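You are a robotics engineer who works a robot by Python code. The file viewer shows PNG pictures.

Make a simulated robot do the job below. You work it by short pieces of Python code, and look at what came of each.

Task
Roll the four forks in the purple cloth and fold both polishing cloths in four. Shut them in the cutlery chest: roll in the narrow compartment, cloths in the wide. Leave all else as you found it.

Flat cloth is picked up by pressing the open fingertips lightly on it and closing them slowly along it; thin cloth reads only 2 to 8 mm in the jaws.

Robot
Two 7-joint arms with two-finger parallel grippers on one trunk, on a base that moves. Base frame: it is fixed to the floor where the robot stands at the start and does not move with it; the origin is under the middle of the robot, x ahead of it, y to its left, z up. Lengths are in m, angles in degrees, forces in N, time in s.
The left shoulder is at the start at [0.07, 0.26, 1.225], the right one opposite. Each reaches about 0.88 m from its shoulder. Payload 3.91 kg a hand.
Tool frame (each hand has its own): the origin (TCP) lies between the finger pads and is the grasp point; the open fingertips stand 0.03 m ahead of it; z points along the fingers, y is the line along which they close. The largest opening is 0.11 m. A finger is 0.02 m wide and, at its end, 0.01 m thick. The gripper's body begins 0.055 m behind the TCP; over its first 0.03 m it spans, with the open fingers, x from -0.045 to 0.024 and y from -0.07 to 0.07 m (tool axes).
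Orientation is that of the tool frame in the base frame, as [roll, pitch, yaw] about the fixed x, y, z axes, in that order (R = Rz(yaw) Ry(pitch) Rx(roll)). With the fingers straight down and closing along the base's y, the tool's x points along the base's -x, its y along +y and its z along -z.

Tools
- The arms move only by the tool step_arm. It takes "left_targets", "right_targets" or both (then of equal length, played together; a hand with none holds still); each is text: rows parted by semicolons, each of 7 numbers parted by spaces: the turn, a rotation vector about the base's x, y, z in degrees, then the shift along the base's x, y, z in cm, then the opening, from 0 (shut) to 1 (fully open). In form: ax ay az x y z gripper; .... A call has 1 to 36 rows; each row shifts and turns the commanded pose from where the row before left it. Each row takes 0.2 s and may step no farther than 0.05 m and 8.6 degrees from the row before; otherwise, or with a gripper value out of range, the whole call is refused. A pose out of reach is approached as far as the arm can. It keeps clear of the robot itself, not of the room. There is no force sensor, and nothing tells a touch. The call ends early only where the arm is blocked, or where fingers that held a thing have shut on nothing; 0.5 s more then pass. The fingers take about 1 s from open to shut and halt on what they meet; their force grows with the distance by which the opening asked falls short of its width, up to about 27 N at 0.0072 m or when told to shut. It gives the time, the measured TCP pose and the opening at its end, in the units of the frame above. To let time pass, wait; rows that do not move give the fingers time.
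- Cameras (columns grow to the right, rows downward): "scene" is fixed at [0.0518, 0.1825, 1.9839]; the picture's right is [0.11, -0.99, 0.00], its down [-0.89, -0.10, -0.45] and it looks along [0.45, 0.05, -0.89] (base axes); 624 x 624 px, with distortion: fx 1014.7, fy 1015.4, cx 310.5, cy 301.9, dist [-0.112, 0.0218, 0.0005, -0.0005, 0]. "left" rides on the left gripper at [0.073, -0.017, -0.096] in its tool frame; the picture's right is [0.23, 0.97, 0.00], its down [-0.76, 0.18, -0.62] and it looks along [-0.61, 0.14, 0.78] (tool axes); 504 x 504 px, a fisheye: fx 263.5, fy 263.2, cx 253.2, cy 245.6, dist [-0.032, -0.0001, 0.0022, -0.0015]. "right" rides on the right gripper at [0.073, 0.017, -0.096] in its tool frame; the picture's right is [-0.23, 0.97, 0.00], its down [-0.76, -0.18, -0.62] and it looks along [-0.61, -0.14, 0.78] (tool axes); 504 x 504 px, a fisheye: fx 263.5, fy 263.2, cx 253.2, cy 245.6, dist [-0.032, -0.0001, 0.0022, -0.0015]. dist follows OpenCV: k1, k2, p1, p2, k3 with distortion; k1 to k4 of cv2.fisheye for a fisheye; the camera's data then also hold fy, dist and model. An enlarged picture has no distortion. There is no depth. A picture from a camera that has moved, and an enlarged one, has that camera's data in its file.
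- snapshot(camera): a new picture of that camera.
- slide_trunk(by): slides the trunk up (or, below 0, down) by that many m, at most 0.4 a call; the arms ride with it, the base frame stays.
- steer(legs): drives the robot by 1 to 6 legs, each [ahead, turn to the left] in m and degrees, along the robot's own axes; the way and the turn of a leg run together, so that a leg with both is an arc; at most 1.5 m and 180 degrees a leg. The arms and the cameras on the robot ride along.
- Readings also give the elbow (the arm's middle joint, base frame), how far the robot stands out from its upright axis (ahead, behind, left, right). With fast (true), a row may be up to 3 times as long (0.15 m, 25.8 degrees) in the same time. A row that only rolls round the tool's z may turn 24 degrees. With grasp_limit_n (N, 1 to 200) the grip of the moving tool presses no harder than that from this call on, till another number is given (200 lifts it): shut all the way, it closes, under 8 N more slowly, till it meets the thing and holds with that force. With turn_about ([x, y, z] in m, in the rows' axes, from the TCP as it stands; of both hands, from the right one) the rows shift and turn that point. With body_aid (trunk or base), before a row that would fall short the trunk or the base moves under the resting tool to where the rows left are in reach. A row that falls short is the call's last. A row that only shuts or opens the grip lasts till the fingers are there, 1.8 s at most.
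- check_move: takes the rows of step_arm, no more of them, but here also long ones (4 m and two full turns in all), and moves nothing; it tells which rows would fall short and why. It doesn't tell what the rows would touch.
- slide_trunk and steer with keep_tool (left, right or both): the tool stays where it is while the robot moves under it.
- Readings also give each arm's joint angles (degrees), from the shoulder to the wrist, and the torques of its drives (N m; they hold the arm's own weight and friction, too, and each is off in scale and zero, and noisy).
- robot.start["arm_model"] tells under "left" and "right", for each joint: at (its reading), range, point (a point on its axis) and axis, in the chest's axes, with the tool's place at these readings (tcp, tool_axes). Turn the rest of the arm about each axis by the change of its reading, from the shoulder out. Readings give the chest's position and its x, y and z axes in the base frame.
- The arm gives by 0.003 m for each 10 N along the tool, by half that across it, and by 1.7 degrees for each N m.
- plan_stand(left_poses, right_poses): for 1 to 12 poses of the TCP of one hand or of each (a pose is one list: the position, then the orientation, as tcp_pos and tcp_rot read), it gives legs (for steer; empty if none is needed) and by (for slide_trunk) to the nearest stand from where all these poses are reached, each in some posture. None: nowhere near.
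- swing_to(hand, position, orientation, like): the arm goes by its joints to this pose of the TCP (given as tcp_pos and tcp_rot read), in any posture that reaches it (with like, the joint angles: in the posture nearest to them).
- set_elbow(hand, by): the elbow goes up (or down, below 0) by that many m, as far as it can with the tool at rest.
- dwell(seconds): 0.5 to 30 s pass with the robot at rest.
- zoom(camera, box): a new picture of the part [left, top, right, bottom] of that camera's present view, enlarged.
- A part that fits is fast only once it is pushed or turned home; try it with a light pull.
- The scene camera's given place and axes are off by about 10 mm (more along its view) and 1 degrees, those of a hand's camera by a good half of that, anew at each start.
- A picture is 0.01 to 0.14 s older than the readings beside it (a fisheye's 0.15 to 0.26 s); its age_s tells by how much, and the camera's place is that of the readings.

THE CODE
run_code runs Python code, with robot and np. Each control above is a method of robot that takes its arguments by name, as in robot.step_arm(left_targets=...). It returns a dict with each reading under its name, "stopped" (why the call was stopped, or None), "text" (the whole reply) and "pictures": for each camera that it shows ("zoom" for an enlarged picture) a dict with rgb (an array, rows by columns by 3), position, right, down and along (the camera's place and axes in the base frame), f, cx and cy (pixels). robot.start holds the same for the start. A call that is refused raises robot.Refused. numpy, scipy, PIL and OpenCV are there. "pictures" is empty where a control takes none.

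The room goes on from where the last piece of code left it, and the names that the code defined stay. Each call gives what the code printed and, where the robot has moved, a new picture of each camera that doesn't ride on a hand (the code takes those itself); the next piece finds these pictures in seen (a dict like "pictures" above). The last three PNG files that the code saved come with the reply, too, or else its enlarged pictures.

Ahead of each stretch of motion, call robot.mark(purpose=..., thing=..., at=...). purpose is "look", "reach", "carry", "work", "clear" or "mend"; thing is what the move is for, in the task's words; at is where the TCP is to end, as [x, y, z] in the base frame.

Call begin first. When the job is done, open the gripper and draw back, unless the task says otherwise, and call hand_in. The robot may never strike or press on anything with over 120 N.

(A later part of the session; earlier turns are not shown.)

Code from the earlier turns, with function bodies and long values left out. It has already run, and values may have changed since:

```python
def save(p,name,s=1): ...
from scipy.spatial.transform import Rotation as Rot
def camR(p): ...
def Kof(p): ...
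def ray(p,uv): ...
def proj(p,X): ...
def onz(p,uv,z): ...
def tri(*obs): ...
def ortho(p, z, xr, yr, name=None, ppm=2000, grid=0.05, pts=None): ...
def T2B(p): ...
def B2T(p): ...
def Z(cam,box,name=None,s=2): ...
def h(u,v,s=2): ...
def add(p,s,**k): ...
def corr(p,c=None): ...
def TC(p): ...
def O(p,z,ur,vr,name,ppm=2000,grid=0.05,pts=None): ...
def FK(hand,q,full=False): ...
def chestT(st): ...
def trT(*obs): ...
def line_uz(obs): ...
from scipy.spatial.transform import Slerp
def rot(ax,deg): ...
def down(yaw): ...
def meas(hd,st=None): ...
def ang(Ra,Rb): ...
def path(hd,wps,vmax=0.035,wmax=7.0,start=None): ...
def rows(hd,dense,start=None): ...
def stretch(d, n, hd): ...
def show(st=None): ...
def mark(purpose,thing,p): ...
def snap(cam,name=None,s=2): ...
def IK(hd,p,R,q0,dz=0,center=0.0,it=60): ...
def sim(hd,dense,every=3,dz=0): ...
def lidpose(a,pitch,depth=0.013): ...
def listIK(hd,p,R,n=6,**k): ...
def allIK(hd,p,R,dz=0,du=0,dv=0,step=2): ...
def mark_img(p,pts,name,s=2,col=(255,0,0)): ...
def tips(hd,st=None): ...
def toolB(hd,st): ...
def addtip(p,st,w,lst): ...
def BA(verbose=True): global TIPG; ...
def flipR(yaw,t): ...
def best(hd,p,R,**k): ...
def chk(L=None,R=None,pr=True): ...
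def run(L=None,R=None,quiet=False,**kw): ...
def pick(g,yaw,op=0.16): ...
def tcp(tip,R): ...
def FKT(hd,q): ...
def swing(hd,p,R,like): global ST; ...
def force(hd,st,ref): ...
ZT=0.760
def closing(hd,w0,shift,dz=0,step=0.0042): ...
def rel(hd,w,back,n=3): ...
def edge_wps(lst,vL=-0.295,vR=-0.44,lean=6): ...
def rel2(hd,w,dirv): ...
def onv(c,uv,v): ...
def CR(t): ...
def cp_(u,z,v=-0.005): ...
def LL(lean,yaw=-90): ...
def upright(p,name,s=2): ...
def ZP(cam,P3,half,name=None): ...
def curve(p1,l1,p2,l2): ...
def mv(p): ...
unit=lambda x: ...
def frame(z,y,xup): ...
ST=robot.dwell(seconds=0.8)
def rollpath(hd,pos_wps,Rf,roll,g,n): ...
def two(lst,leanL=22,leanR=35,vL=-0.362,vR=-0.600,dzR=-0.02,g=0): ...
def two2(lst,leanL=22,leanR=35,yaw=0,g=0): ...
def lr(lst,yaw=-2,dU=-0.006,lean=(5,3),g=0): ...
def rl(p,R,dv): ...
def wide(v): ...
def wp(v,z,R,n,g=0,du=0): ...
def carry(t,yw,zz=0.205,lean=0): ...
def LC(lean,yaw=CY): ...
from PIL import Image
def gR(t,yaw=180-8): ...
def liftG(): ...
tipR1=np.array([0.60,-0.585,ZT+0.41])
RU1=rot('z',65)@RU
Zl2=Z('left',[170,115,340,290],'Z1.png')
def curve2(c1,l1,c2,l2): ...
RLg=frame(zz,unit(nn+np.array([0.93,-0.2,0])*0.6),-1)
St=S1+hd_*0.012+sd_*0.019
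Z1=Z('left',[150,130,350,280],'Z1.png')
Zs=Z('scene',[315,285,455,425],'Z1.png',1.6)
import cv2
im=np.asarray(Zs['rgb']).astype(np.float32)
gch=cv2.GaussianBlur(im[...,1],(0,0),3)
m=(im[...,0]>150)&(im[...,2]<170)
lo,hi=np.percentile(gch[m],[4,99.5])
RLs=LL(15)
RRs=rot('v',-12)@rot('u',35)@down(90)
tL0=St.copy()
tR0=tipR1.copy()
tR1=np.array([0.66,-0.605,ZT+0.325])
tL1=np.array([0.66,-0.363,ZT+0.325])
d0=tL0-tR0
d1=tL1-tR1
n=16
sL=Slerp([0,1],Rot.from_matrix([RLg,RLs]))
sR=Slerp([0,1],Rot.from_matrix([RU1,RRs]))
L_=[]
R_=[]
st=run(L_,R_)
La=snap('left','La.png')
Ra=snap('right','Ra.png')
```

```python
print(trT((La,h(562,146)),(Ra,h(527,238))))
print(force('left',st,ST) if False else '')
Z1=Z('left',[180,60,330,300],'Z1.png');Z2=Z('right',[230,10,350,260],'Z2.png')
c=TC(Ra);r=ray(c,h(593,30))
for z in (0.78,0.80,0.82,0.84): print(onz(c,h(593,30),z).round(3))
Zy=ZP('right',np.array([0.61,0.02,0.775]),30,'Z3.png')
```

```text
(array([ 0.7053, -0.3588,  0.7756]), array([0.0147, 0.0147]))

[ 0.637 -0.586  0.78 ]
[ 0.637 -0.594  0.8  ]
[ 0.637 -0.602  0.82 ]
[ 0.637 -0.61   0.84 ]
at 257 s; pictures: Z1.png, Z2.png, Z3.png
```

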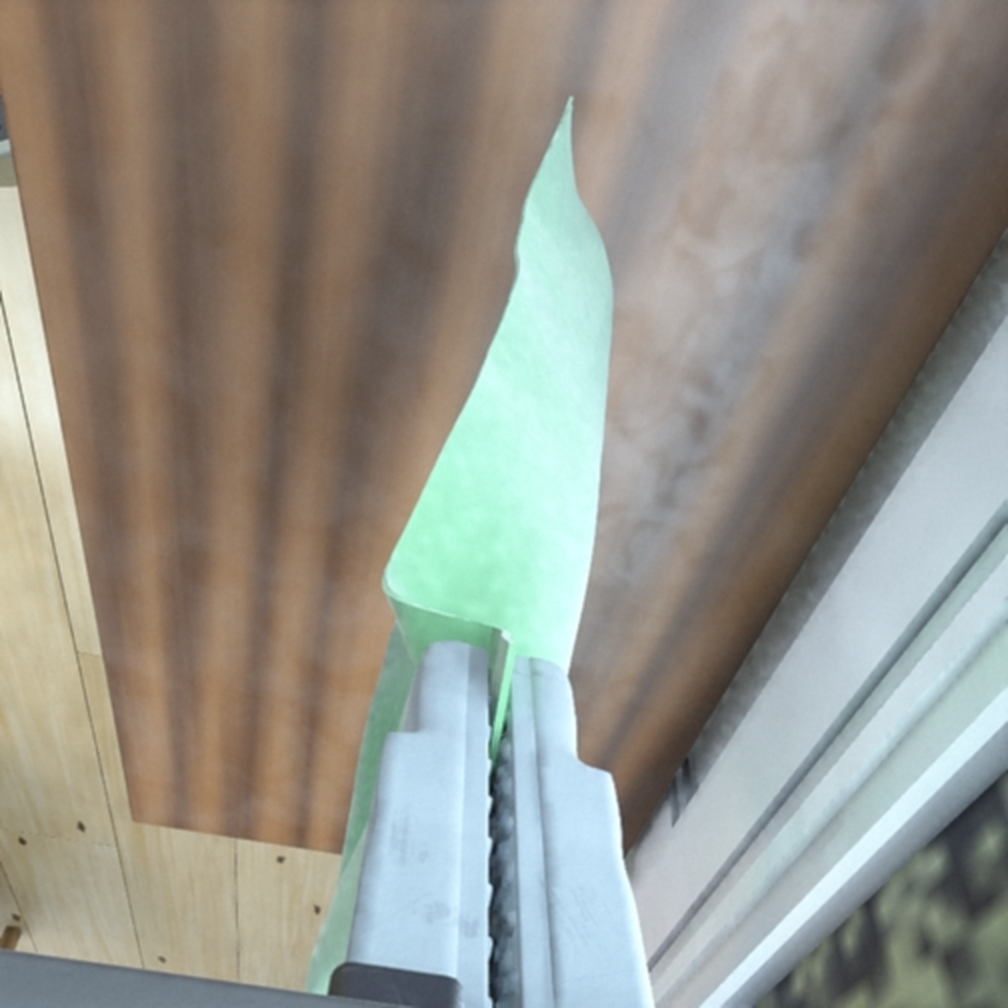

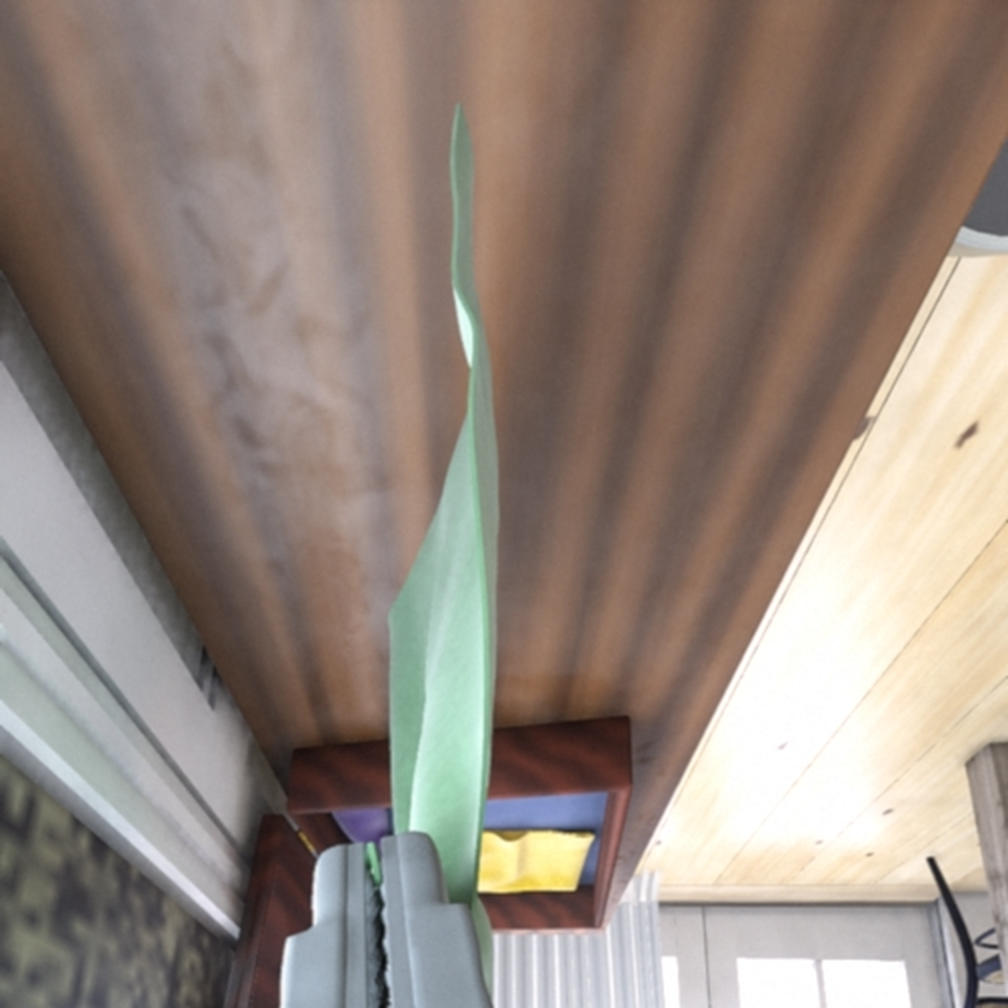

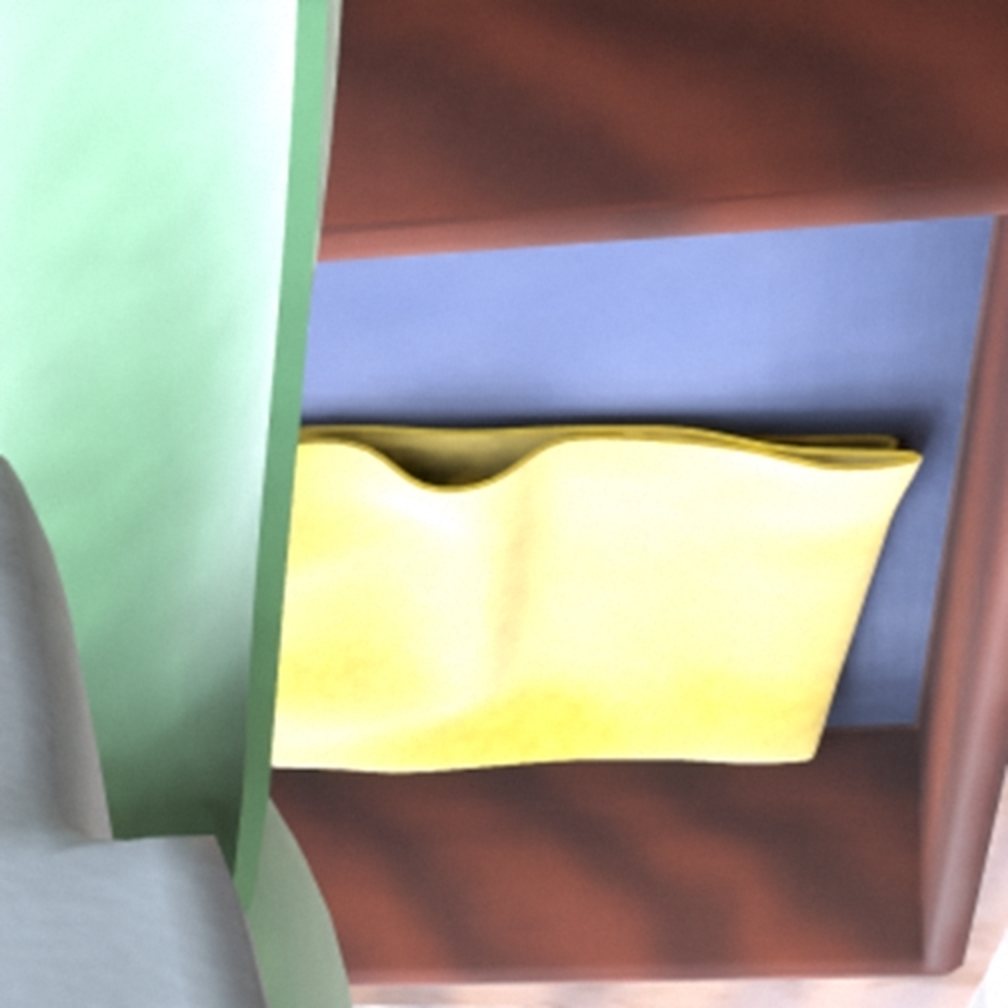

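```python
def two3(lst,leanL=15,leanR=35,g=0):
    L=[];R=[]
    for pl_,pr_,tl,tr_,n in lst:
        RL=rot('v',-tl)@LL(leanL);RR=rot('v',-tr_)@rot('u',leanR)@down(90)
        L.append((tcp(np.array(pl_)+[0,0,ZT],RL),RL,g,n));R.append((tcp(np.array(pr_)+[0,0,ZT],RR),RR,g,n))
    return path('left',L),path('right',R)
seq=[(0.735,0.290,4,4),(0.765,0.262,6,3),(0.745,0.238,8,2),(0.69,0.218,10,3),(0.625,0.196,14,3),(0.58,0.170,16,3)]
L_,R_=two3([([u,-0.360,z],[u+0.012,-0.607,z-0.025],t,12,n) for u,z,t,n in seq])
mark('work','green polishing cloth',L_[-1][0])
st=run(L_,R_)
La=snap('left','La.png'); Ra=snap('right','Ra.png')
```

```text
left [ 0.572  -0.3531  0.9578] err mm [-0.  -0.9 -0.1] ang 0.5 w 0.002 q [102.1, 20.0, -111.2, 128.3, -59.4, -21.1, 103.1]
right [ 0.5864 -0.6227  0.9283] err mm [-0.5  1.5 -0.7] ang 0.3 w 0.002 q [89.0, 52.0, -108.2, 120.7, -37.5, -3.6, 57.9]
t 260.8 chest z 1.2257 stopped None
at 261 s; pictures: scene, La.png, Ra.png
```

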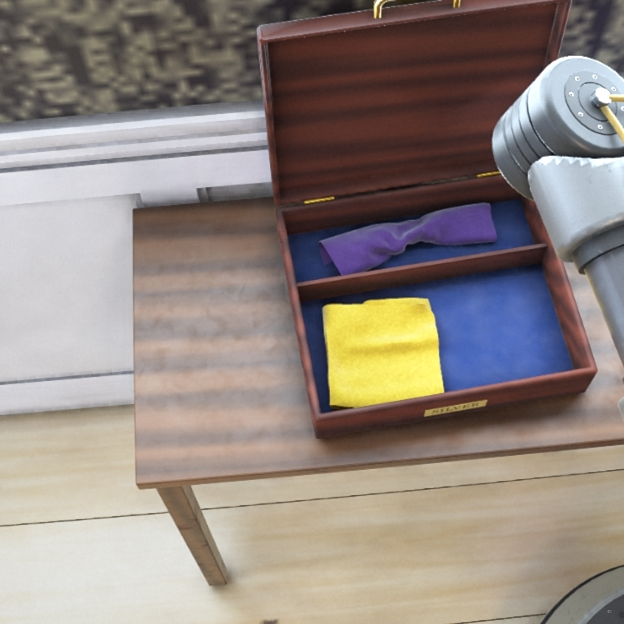

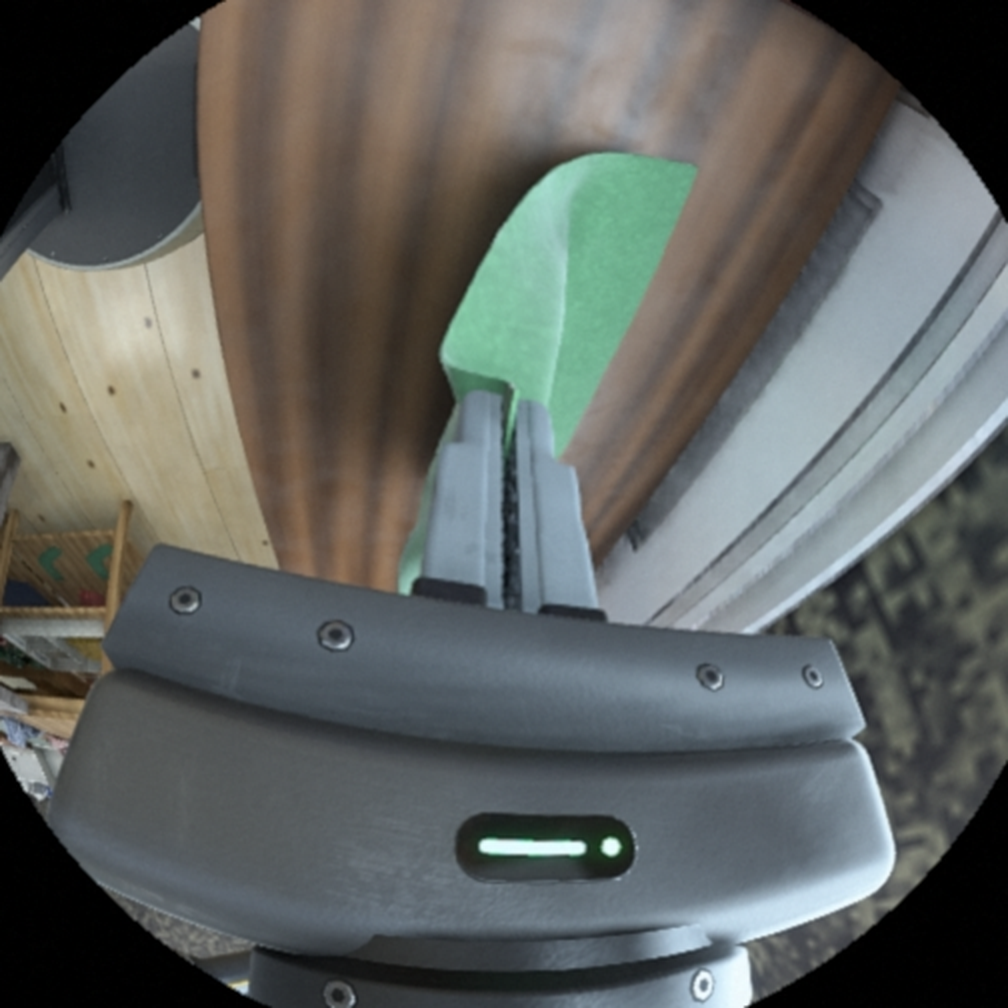

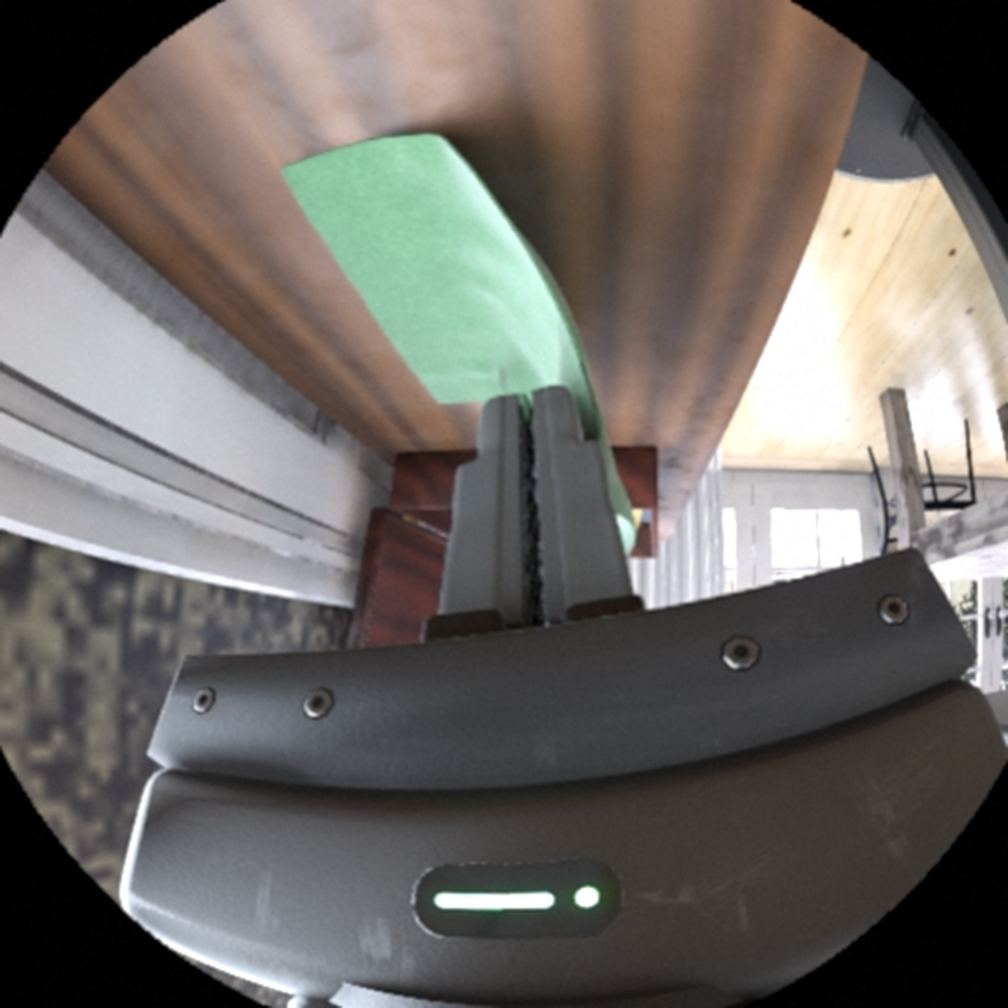

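```python
Cg=onz(TC(La),h(698,165),ZT+0.002);Ag=onz(TC(Ra),h(283,169),ZT+0.002);print(Cg,onz(TC(Ra),h(440,404),ZT+0.002),Ag,np.linalg.norm(Cg-Ag),np.degrees(np.arctan2(Cg[0]-Ag[0],Cg[1]-Ag[1])))
print([onz(TC(La),h(*x),ZT+0.002).round(3) for x in [(650,156),(610,152)]],[onz(TC(Ra),h(*x),ZT+0.002).round(3) for x in [(340,147),(400,135)]])
Z1=Z('left',[190,150,310,280],'Z1.png');Z2=Z('right',[230,170,340,290],'Z2.png')
```

```text
[ 0.7301822  -0.31429608  0.762     ] [ 0.73040887 -0.31910636  0.762     ] [ 0.72307096 -0.60941246  0.762     ] 0.29520204385015986 1.3803559199468225
[array([ 0.697, -0.318,  0.762]), array([ 0.672, -0.321,  0.762])] [array([ 0.688, -0.613,  0.762]), array([ 0.658, -0.611,  0.762])]
at 261 s; pictures: Z1.png, Z2.png
```

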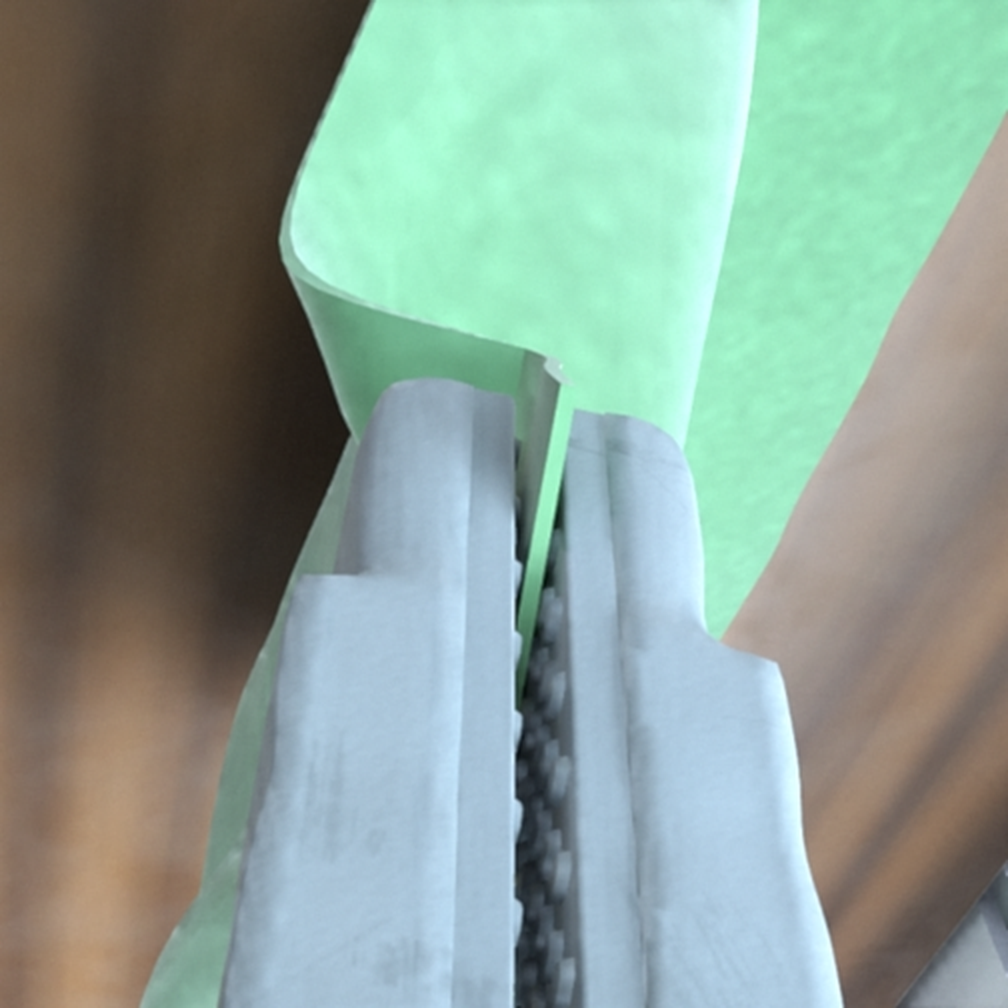

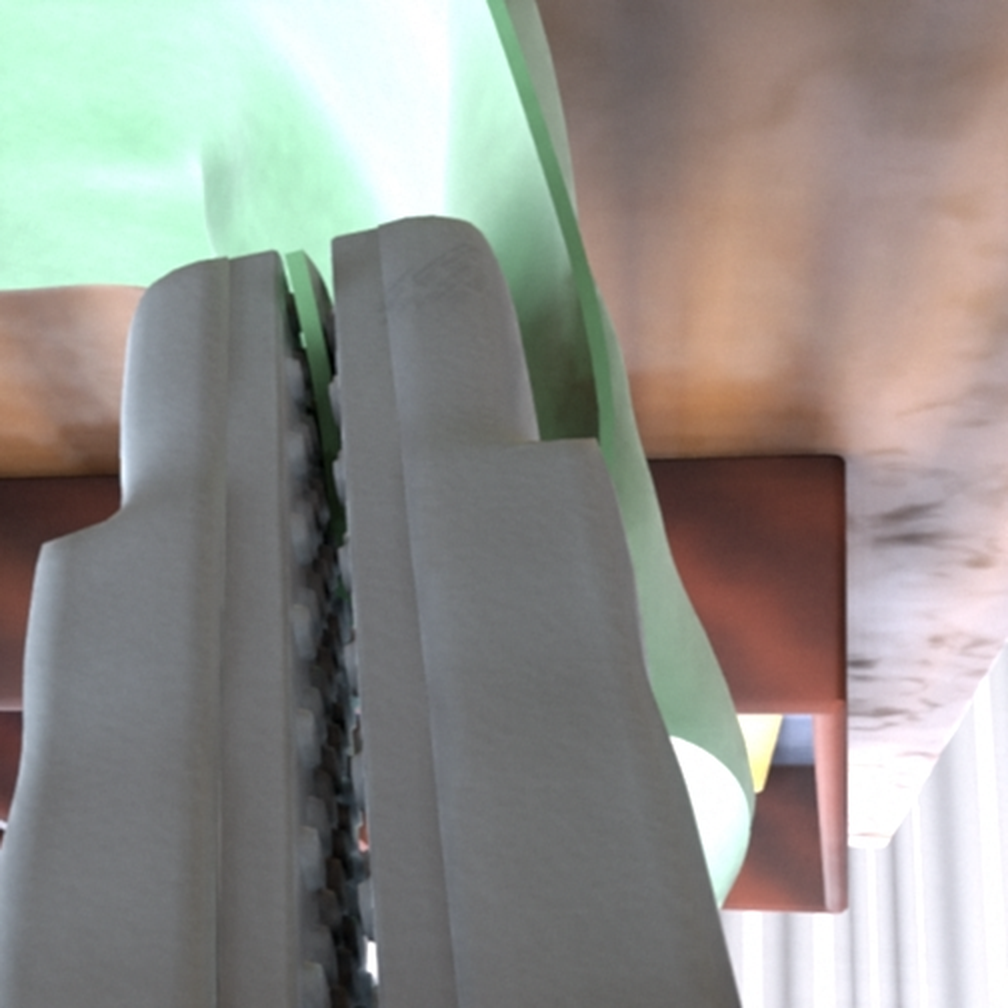

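```python
def two4(lst,g=0):
    L=[];R=[]
    for pl_,pr_,tl,ll,tr_,lr_,n in lst:
        RL=rot('v',-tl)@LL(ll);RR=rot('v',-tr_)@rot('u',lr_)@down(90)
        L.append((tcp(np.array(pl_)+[0,0,ZT],RL),RL,g,n));R.append((tcp(np.array(pr_)+[0,0,ZT],RR),RR,g,n))
    return path('left',L),path('right',R)
L_,R_=two4([([0.556,-0.343,0.138],[0.566,-0.595,0.108],14,10,12,35,3),
            ([0.570,-0.333,0.114],[0.576,-0.587,0.082],10,5,14,35,3),
            ([0.620,-0.330,0.103],[0.608,-0.586,0.072],10,3,16,35,3),
            ([0.664,-0.330,0.070],[0.640,-0.585,0.048],10,2,18,35,3),
            ([0.690,-0.330,0.028],[0.655,-0.585,0.020],8,2,20,35,3)])
mark('work','green polishing cloth',L_[-1][0])
st=run(L_,R_)
La=snap('left','La.png'); Ra=snap('right','Ra.png')
```

```text
left [ 0.6862 -0.33    0.8176] err mm [ 0.4 -1.1 -0.1] ang 0.6 w 0.002 q [89.2, 10.7, -121.3, 86.0, -54.6, -6.6, 76.8]
right [ 0.6462 -0.601   0.8021] err mm [-0.4  1.2 -1. ] ang 0.7 w 0.002 q [73.4, 41.8, -111.3, 100.0, -21.0, -7.4, 39.4]
t 264.5 chest z 1.2247 stopped None
at 265 s; pictures: scene, La.png, Ra.png
```

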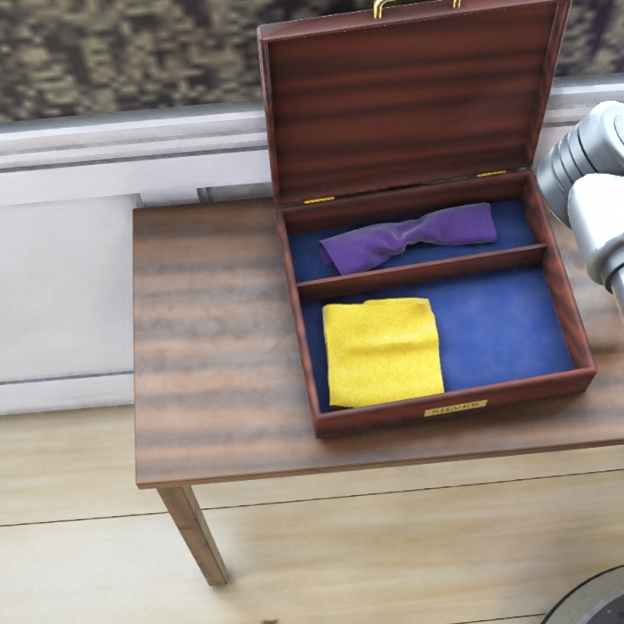

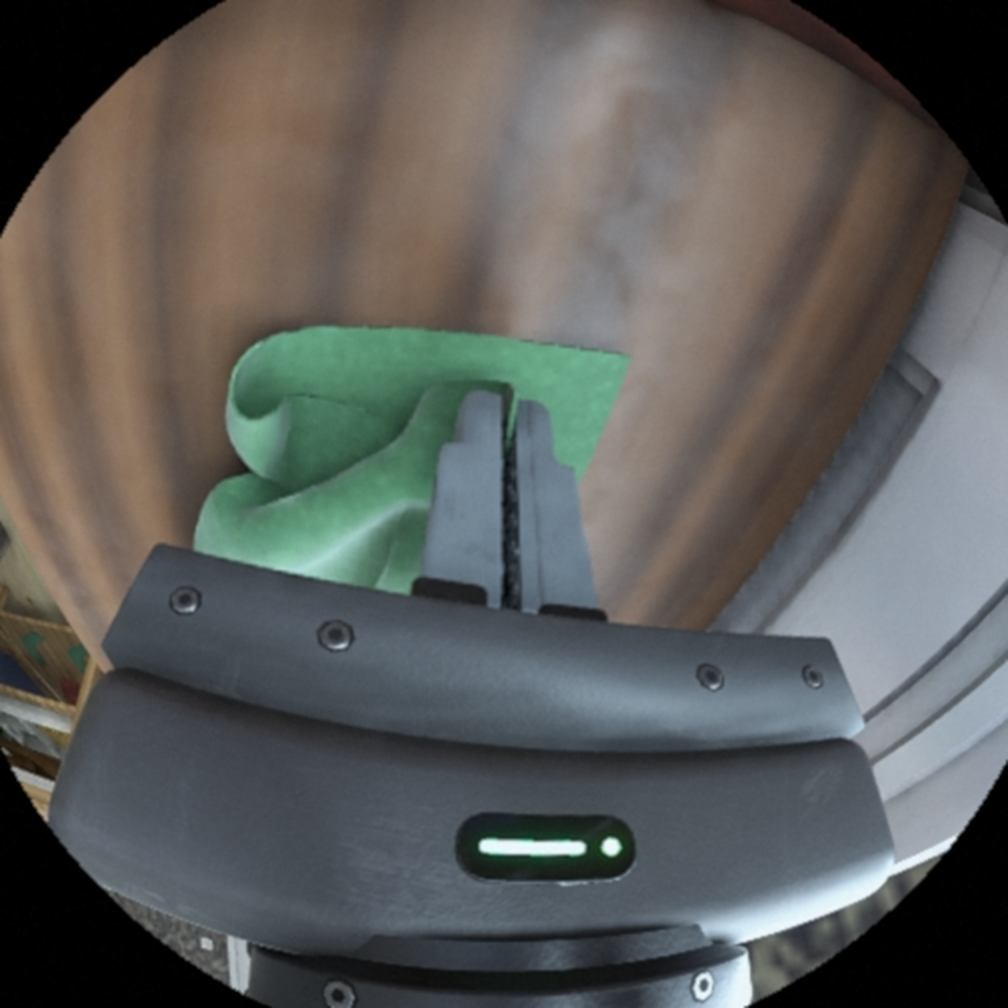

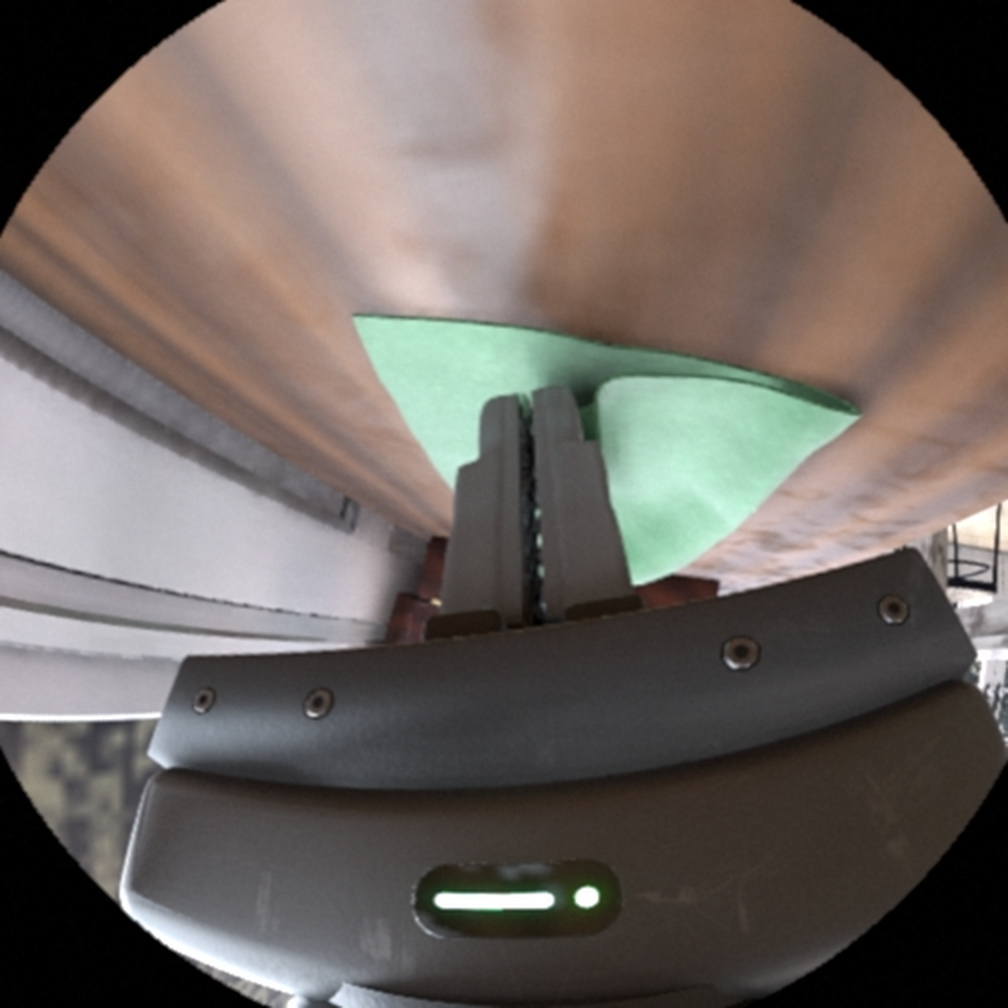

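```python
Z1=Z('left',[85,150,270,310],'Z1.png')
O(La,ZT+0.006,(0.52,0.78),(-0.50,-0.26),'OL.png',3500,0.02)
print([onz(TC(Ra),h(*x),ZT+0.004).round(3) for x in [(353,316),(860,414),(800,468),(730,535),(640,583)]])
```

```text
[array([ 0.704, -0.611,  0.764]), array([ 0.562, -0.591,  0.764]), array([ 0.565, -0.542,  0.764]), array([ 0.565, -0.423,  0.764]), array([ 0.602, -0.125,  0.764])]
at 265 s; pictures: Z1.png, OL.png
```

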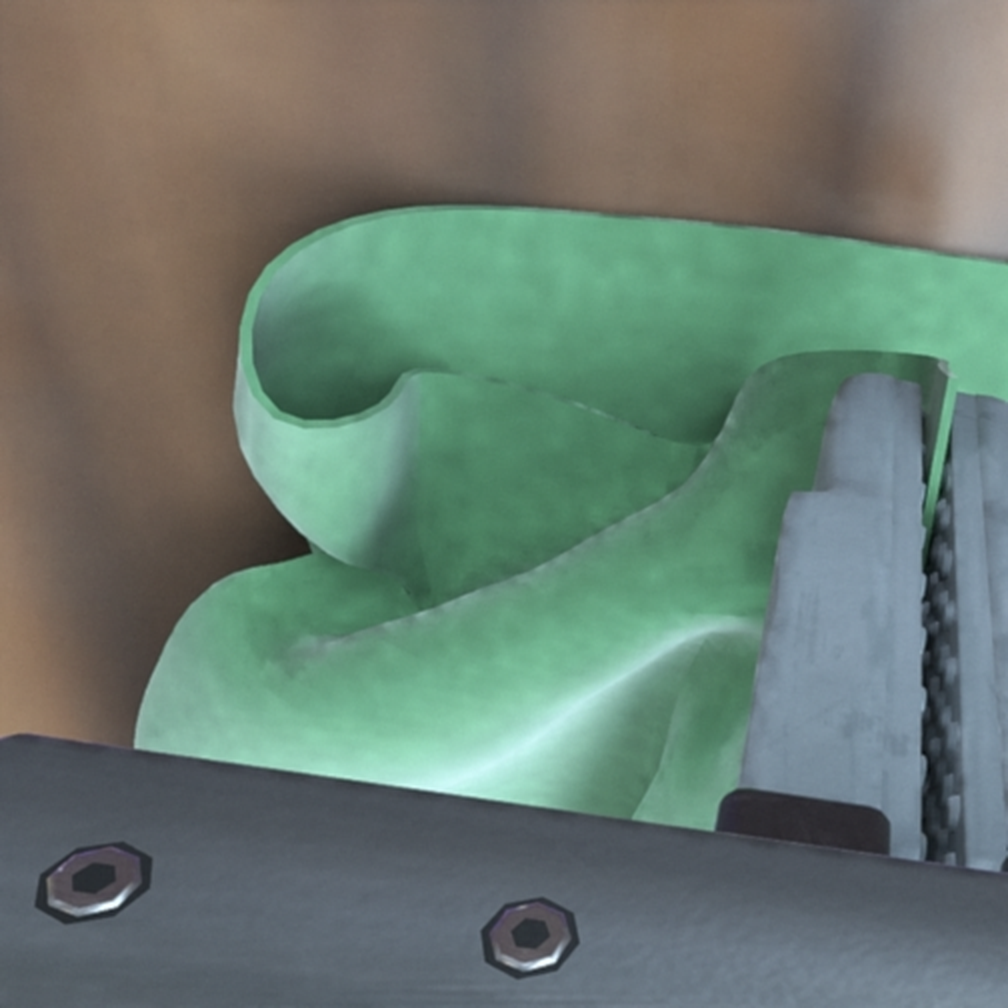

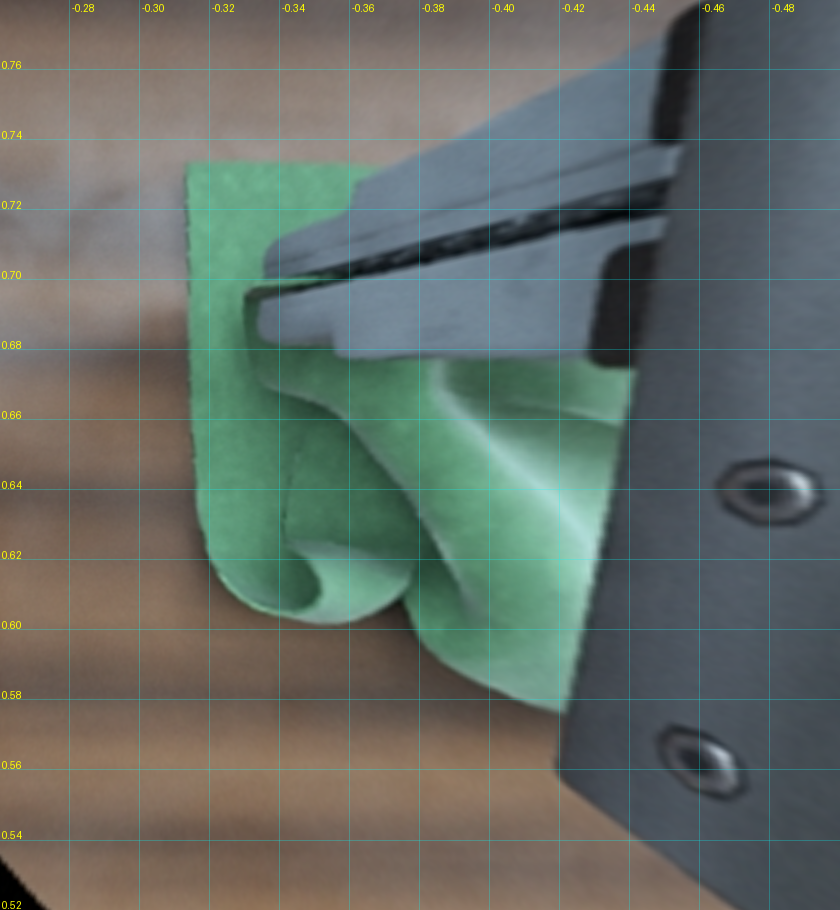

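```python
L_,R_=two4([([0.672,-0.328,0.095],[0.635,-0.583,0.060],6,-5,16,35,3),
            ([0.625,-0.324,0.180],[0.600,-0.577,0.130],6,-12,12,35,4),
            ([0.585,-0.322,0.178],[0.575,-0.576,0.128],8,-12,12,35,3)])
mark('mend','green polishing cloth',L_[-1][0])
st=run(L_,R_)
La=snap('left','La.png'); Ra=snap('right','Ra.png')
```

```text
left [ 0.5811 -0.3292  0.967 ] err mm [ 0.2 -0.9 -0.1] ang 0.2 w 0.002 q [111.4, 2.6, -119.4, 114.9, -70.1, 5.0, 109.6]
right [ 0.5691 -0.5925  0.9121] err mm [-0.8  0.8  0.1] ang 0.3 w 0.002 q [86.5, 48.2, -109.2, 123.4, -35.5, -10.1, 60.4]
t 267.2 chest z 1.2254 stopped None
at 267 s; pictures: scene, La.png, Ra.png
```

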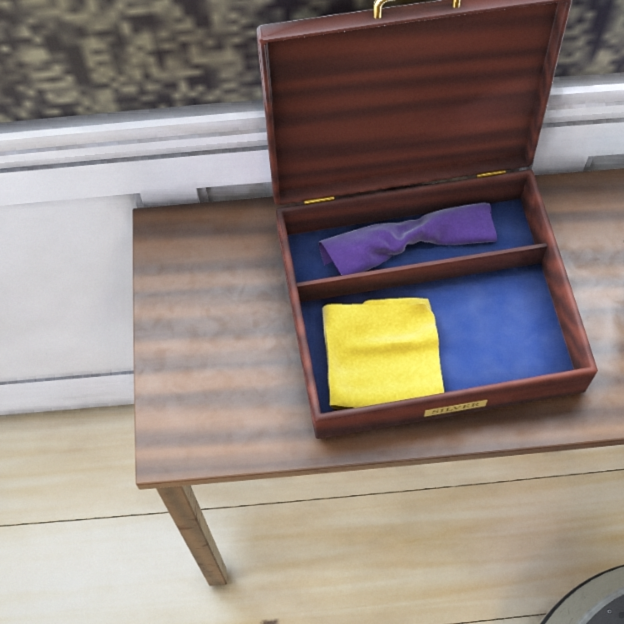

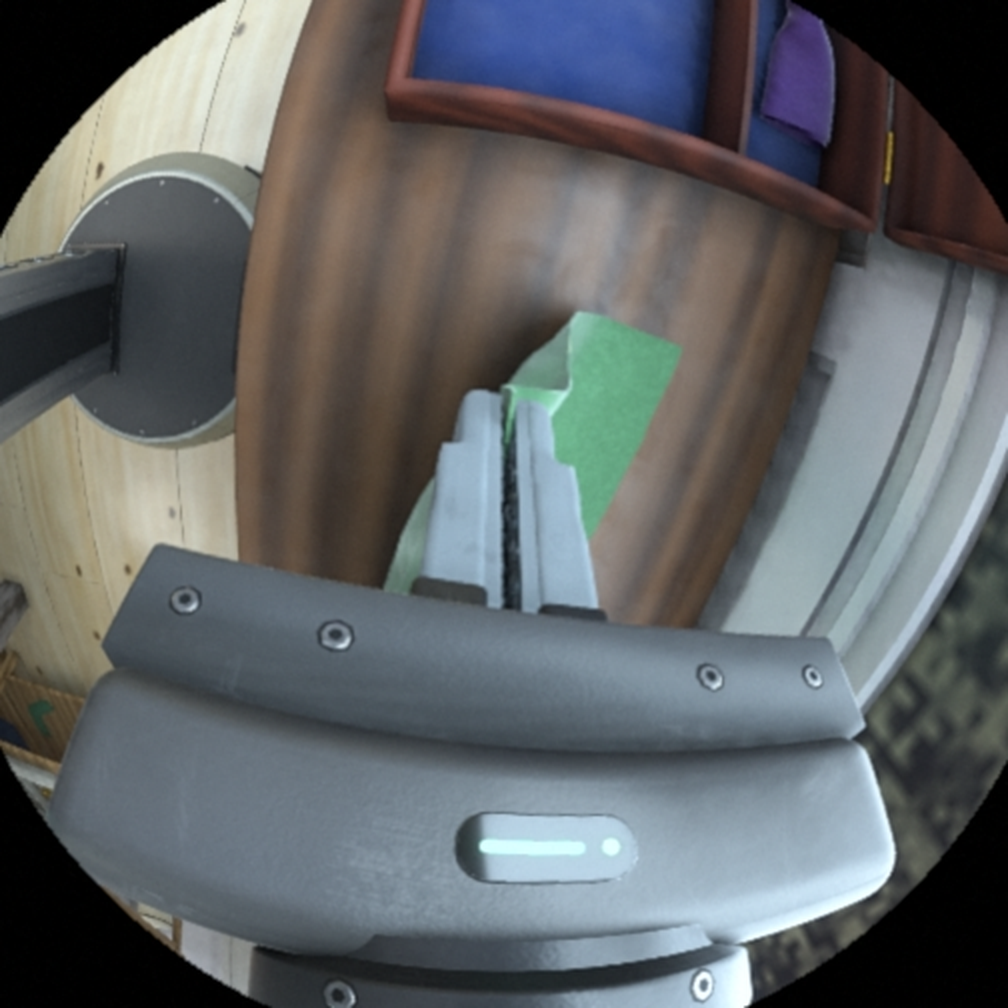

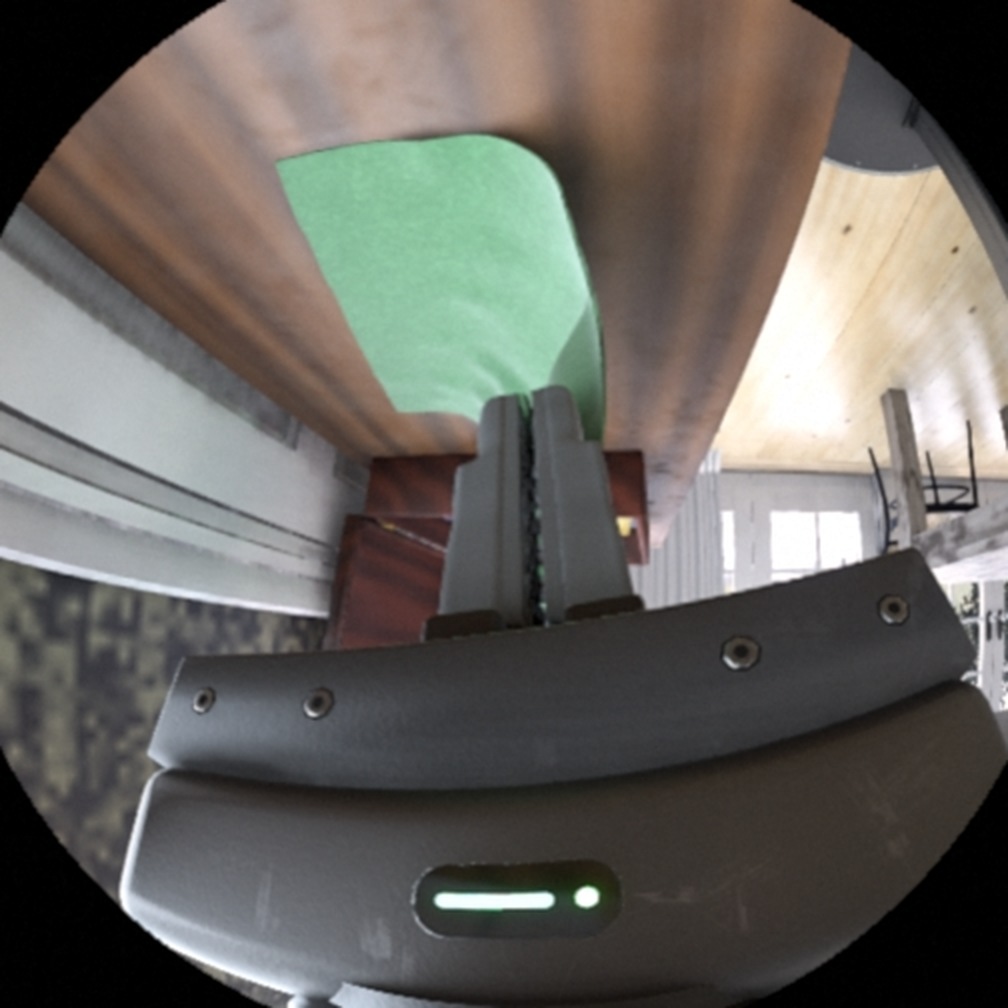

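```python
Z1=Z('left',[215,135,355,255],'Z1.png');Z2=Z('right',[175,130,320,240],'Z2.png')
Cg=onz(TC(La),h(683,348),ZT+0.002);Ag=onz(TC(Ra),h(276,161),ZT+0.002);print(Cg,onz(TC(Ra),h(398,411),ZT+0.002),Ag,np.linalg.norm(Cg-Ag),np.degrees(np.arctan2(Cg[0]-Ag[0],Cg[1]-Ag[1])))
print([onz(TC(La),h(*x),ZT+0.002).round(3) for x in [(640,330),(610,316),(578,311)]],[onz(TC(Ra),h(*x),ZT+0.002).round(3) for x in [(340,146),(400,140),(470,134),(510,141)]])
```

```text
[ 0.74425738 -0.3070511   0.762     ] [ 0.74426375 -0.31183294  0.762     ] [ 0.69378905 -0.59594779  0.762     ] 0.2932718017963528 9.90919659852918
[array([ 0.708, -0.303,  0.762]), array([ 0.685, -0.299,  0.762]), array([ 0.663, -0.3  ,  0.762])] [array([ 0.661, -0.593,  0.762]), array([ 0.634, -0.589,  0.762]), array([ 0.605, -0.586,  0.762]), array([ 0.59 , -0.579,  0.762])]
at 267 s; pictures: Z1.png, Z2.png
```

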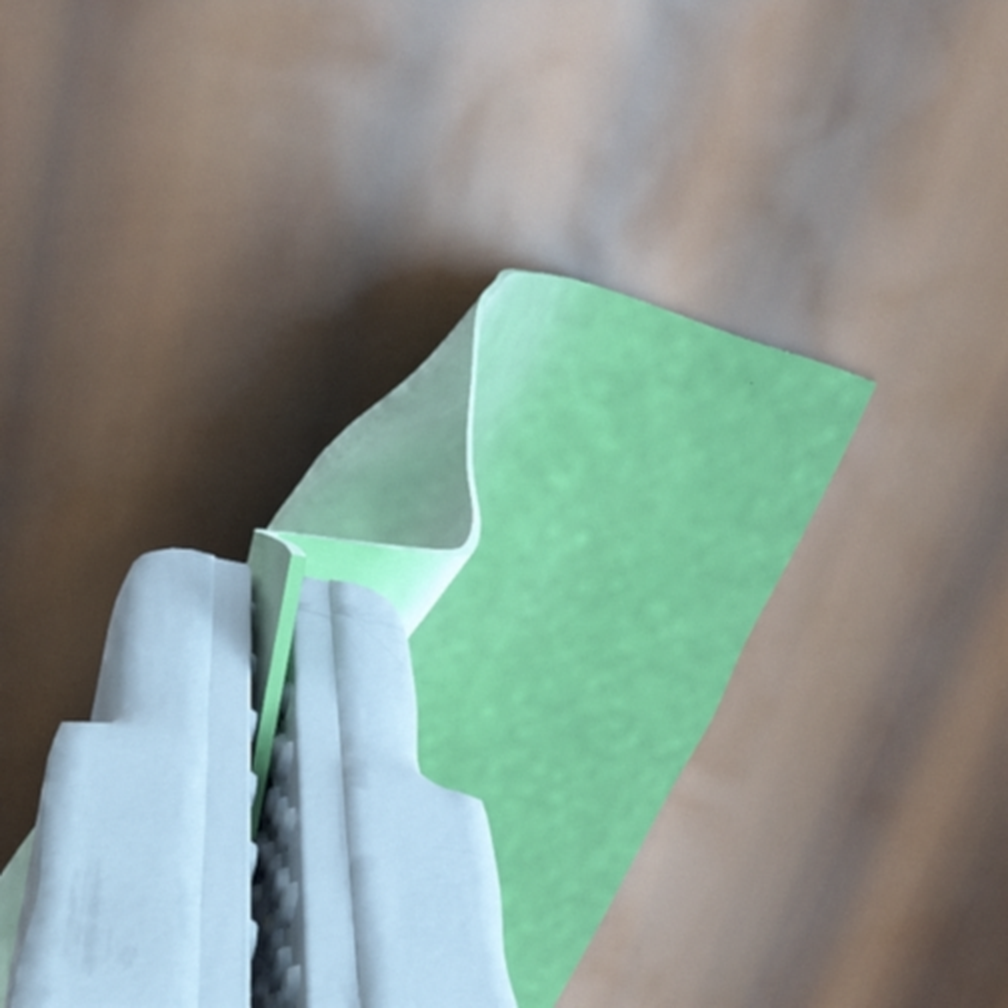

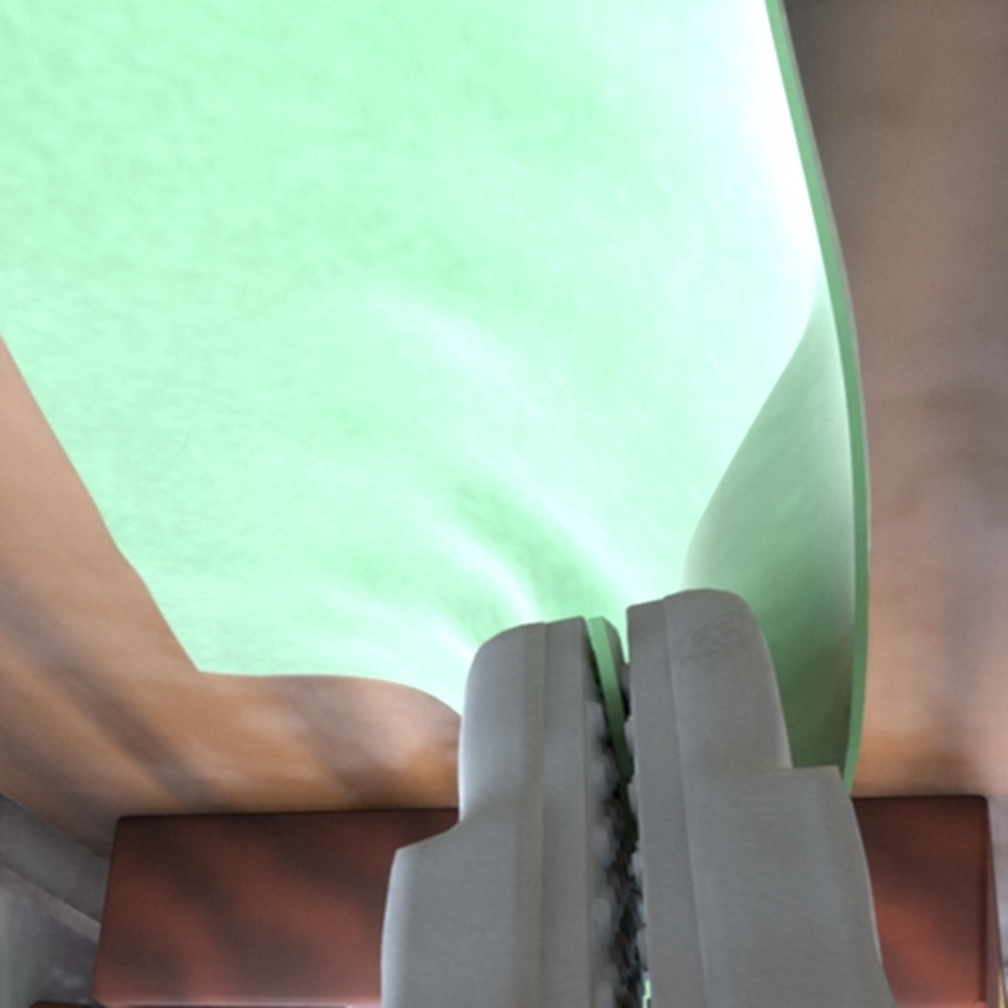

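```python
def gfold(lst,Cg,Ag,g=0):
    yaw=-np.degrees(np.arctan2(Cg[0]-Ag[0],Cg[1]-Ag[1]));Rz=rot('z',yaw);L=[];R=[]
    for (a,b,z),(a2,b2,z2),tl,ll,tr_,n in lst:
        RL=Rz@rot('v',-tl)@LL(ll);RR=Rz@rot('v',-tr_)@rot('u',35)@down(90)
        L.append((tcp(np.r_[Cg[:2],ZT]+Rz@[a,b,z],RL),RL,g,n));R.append((tcp(np.r_[Ag[:2],ZT]+Rz@[a2,b2,z2],RR),RR,g,n))
    return path('left',L),path('right',R)
Cg=np.array([0.744,-0.308,0]);Ag=np.array([0.694,-0.596,0])
L_,R_=gfold([((-0.158,-0.022,0.158),(-0.132,0.018,0.108),8,-10,12,3),
             ((-0.160,-0.015,0.128),(-0.137,0.024,0.086),8,-8,14,3)],Cg,Ag)
mark('work','green polishing cloth',L_[-1][0])
st=run(L_,R_)
La=snap('left','La.png'); Ra=snap('right','Ra.png')
print(onz(TC(La),h(683,348),ZT+0.002))
```

```text
left [ 0.5794 -0.2999  0.9173] err mm [ 0.4 -1.1 -0.1] ang 0.5 w 0.002 q [106.1, 9.0, -124.1, 119.2, -64.1, -7.7, 97.7]
right [ 0.5545 -0.5641  0.8693] err mm [ 0.2  0.8 -0.5] ang 0.4 w 0.002 q [78.1, 43.8, -109.6, 125.8, -30.9, -28.2, 65.3]
t 268.9 chest z 1.2248 stopped None
[ 0.71355024 -0.3080661   0.762     ]
at 269 s; pictures: scene, La.png, Ra.png
```

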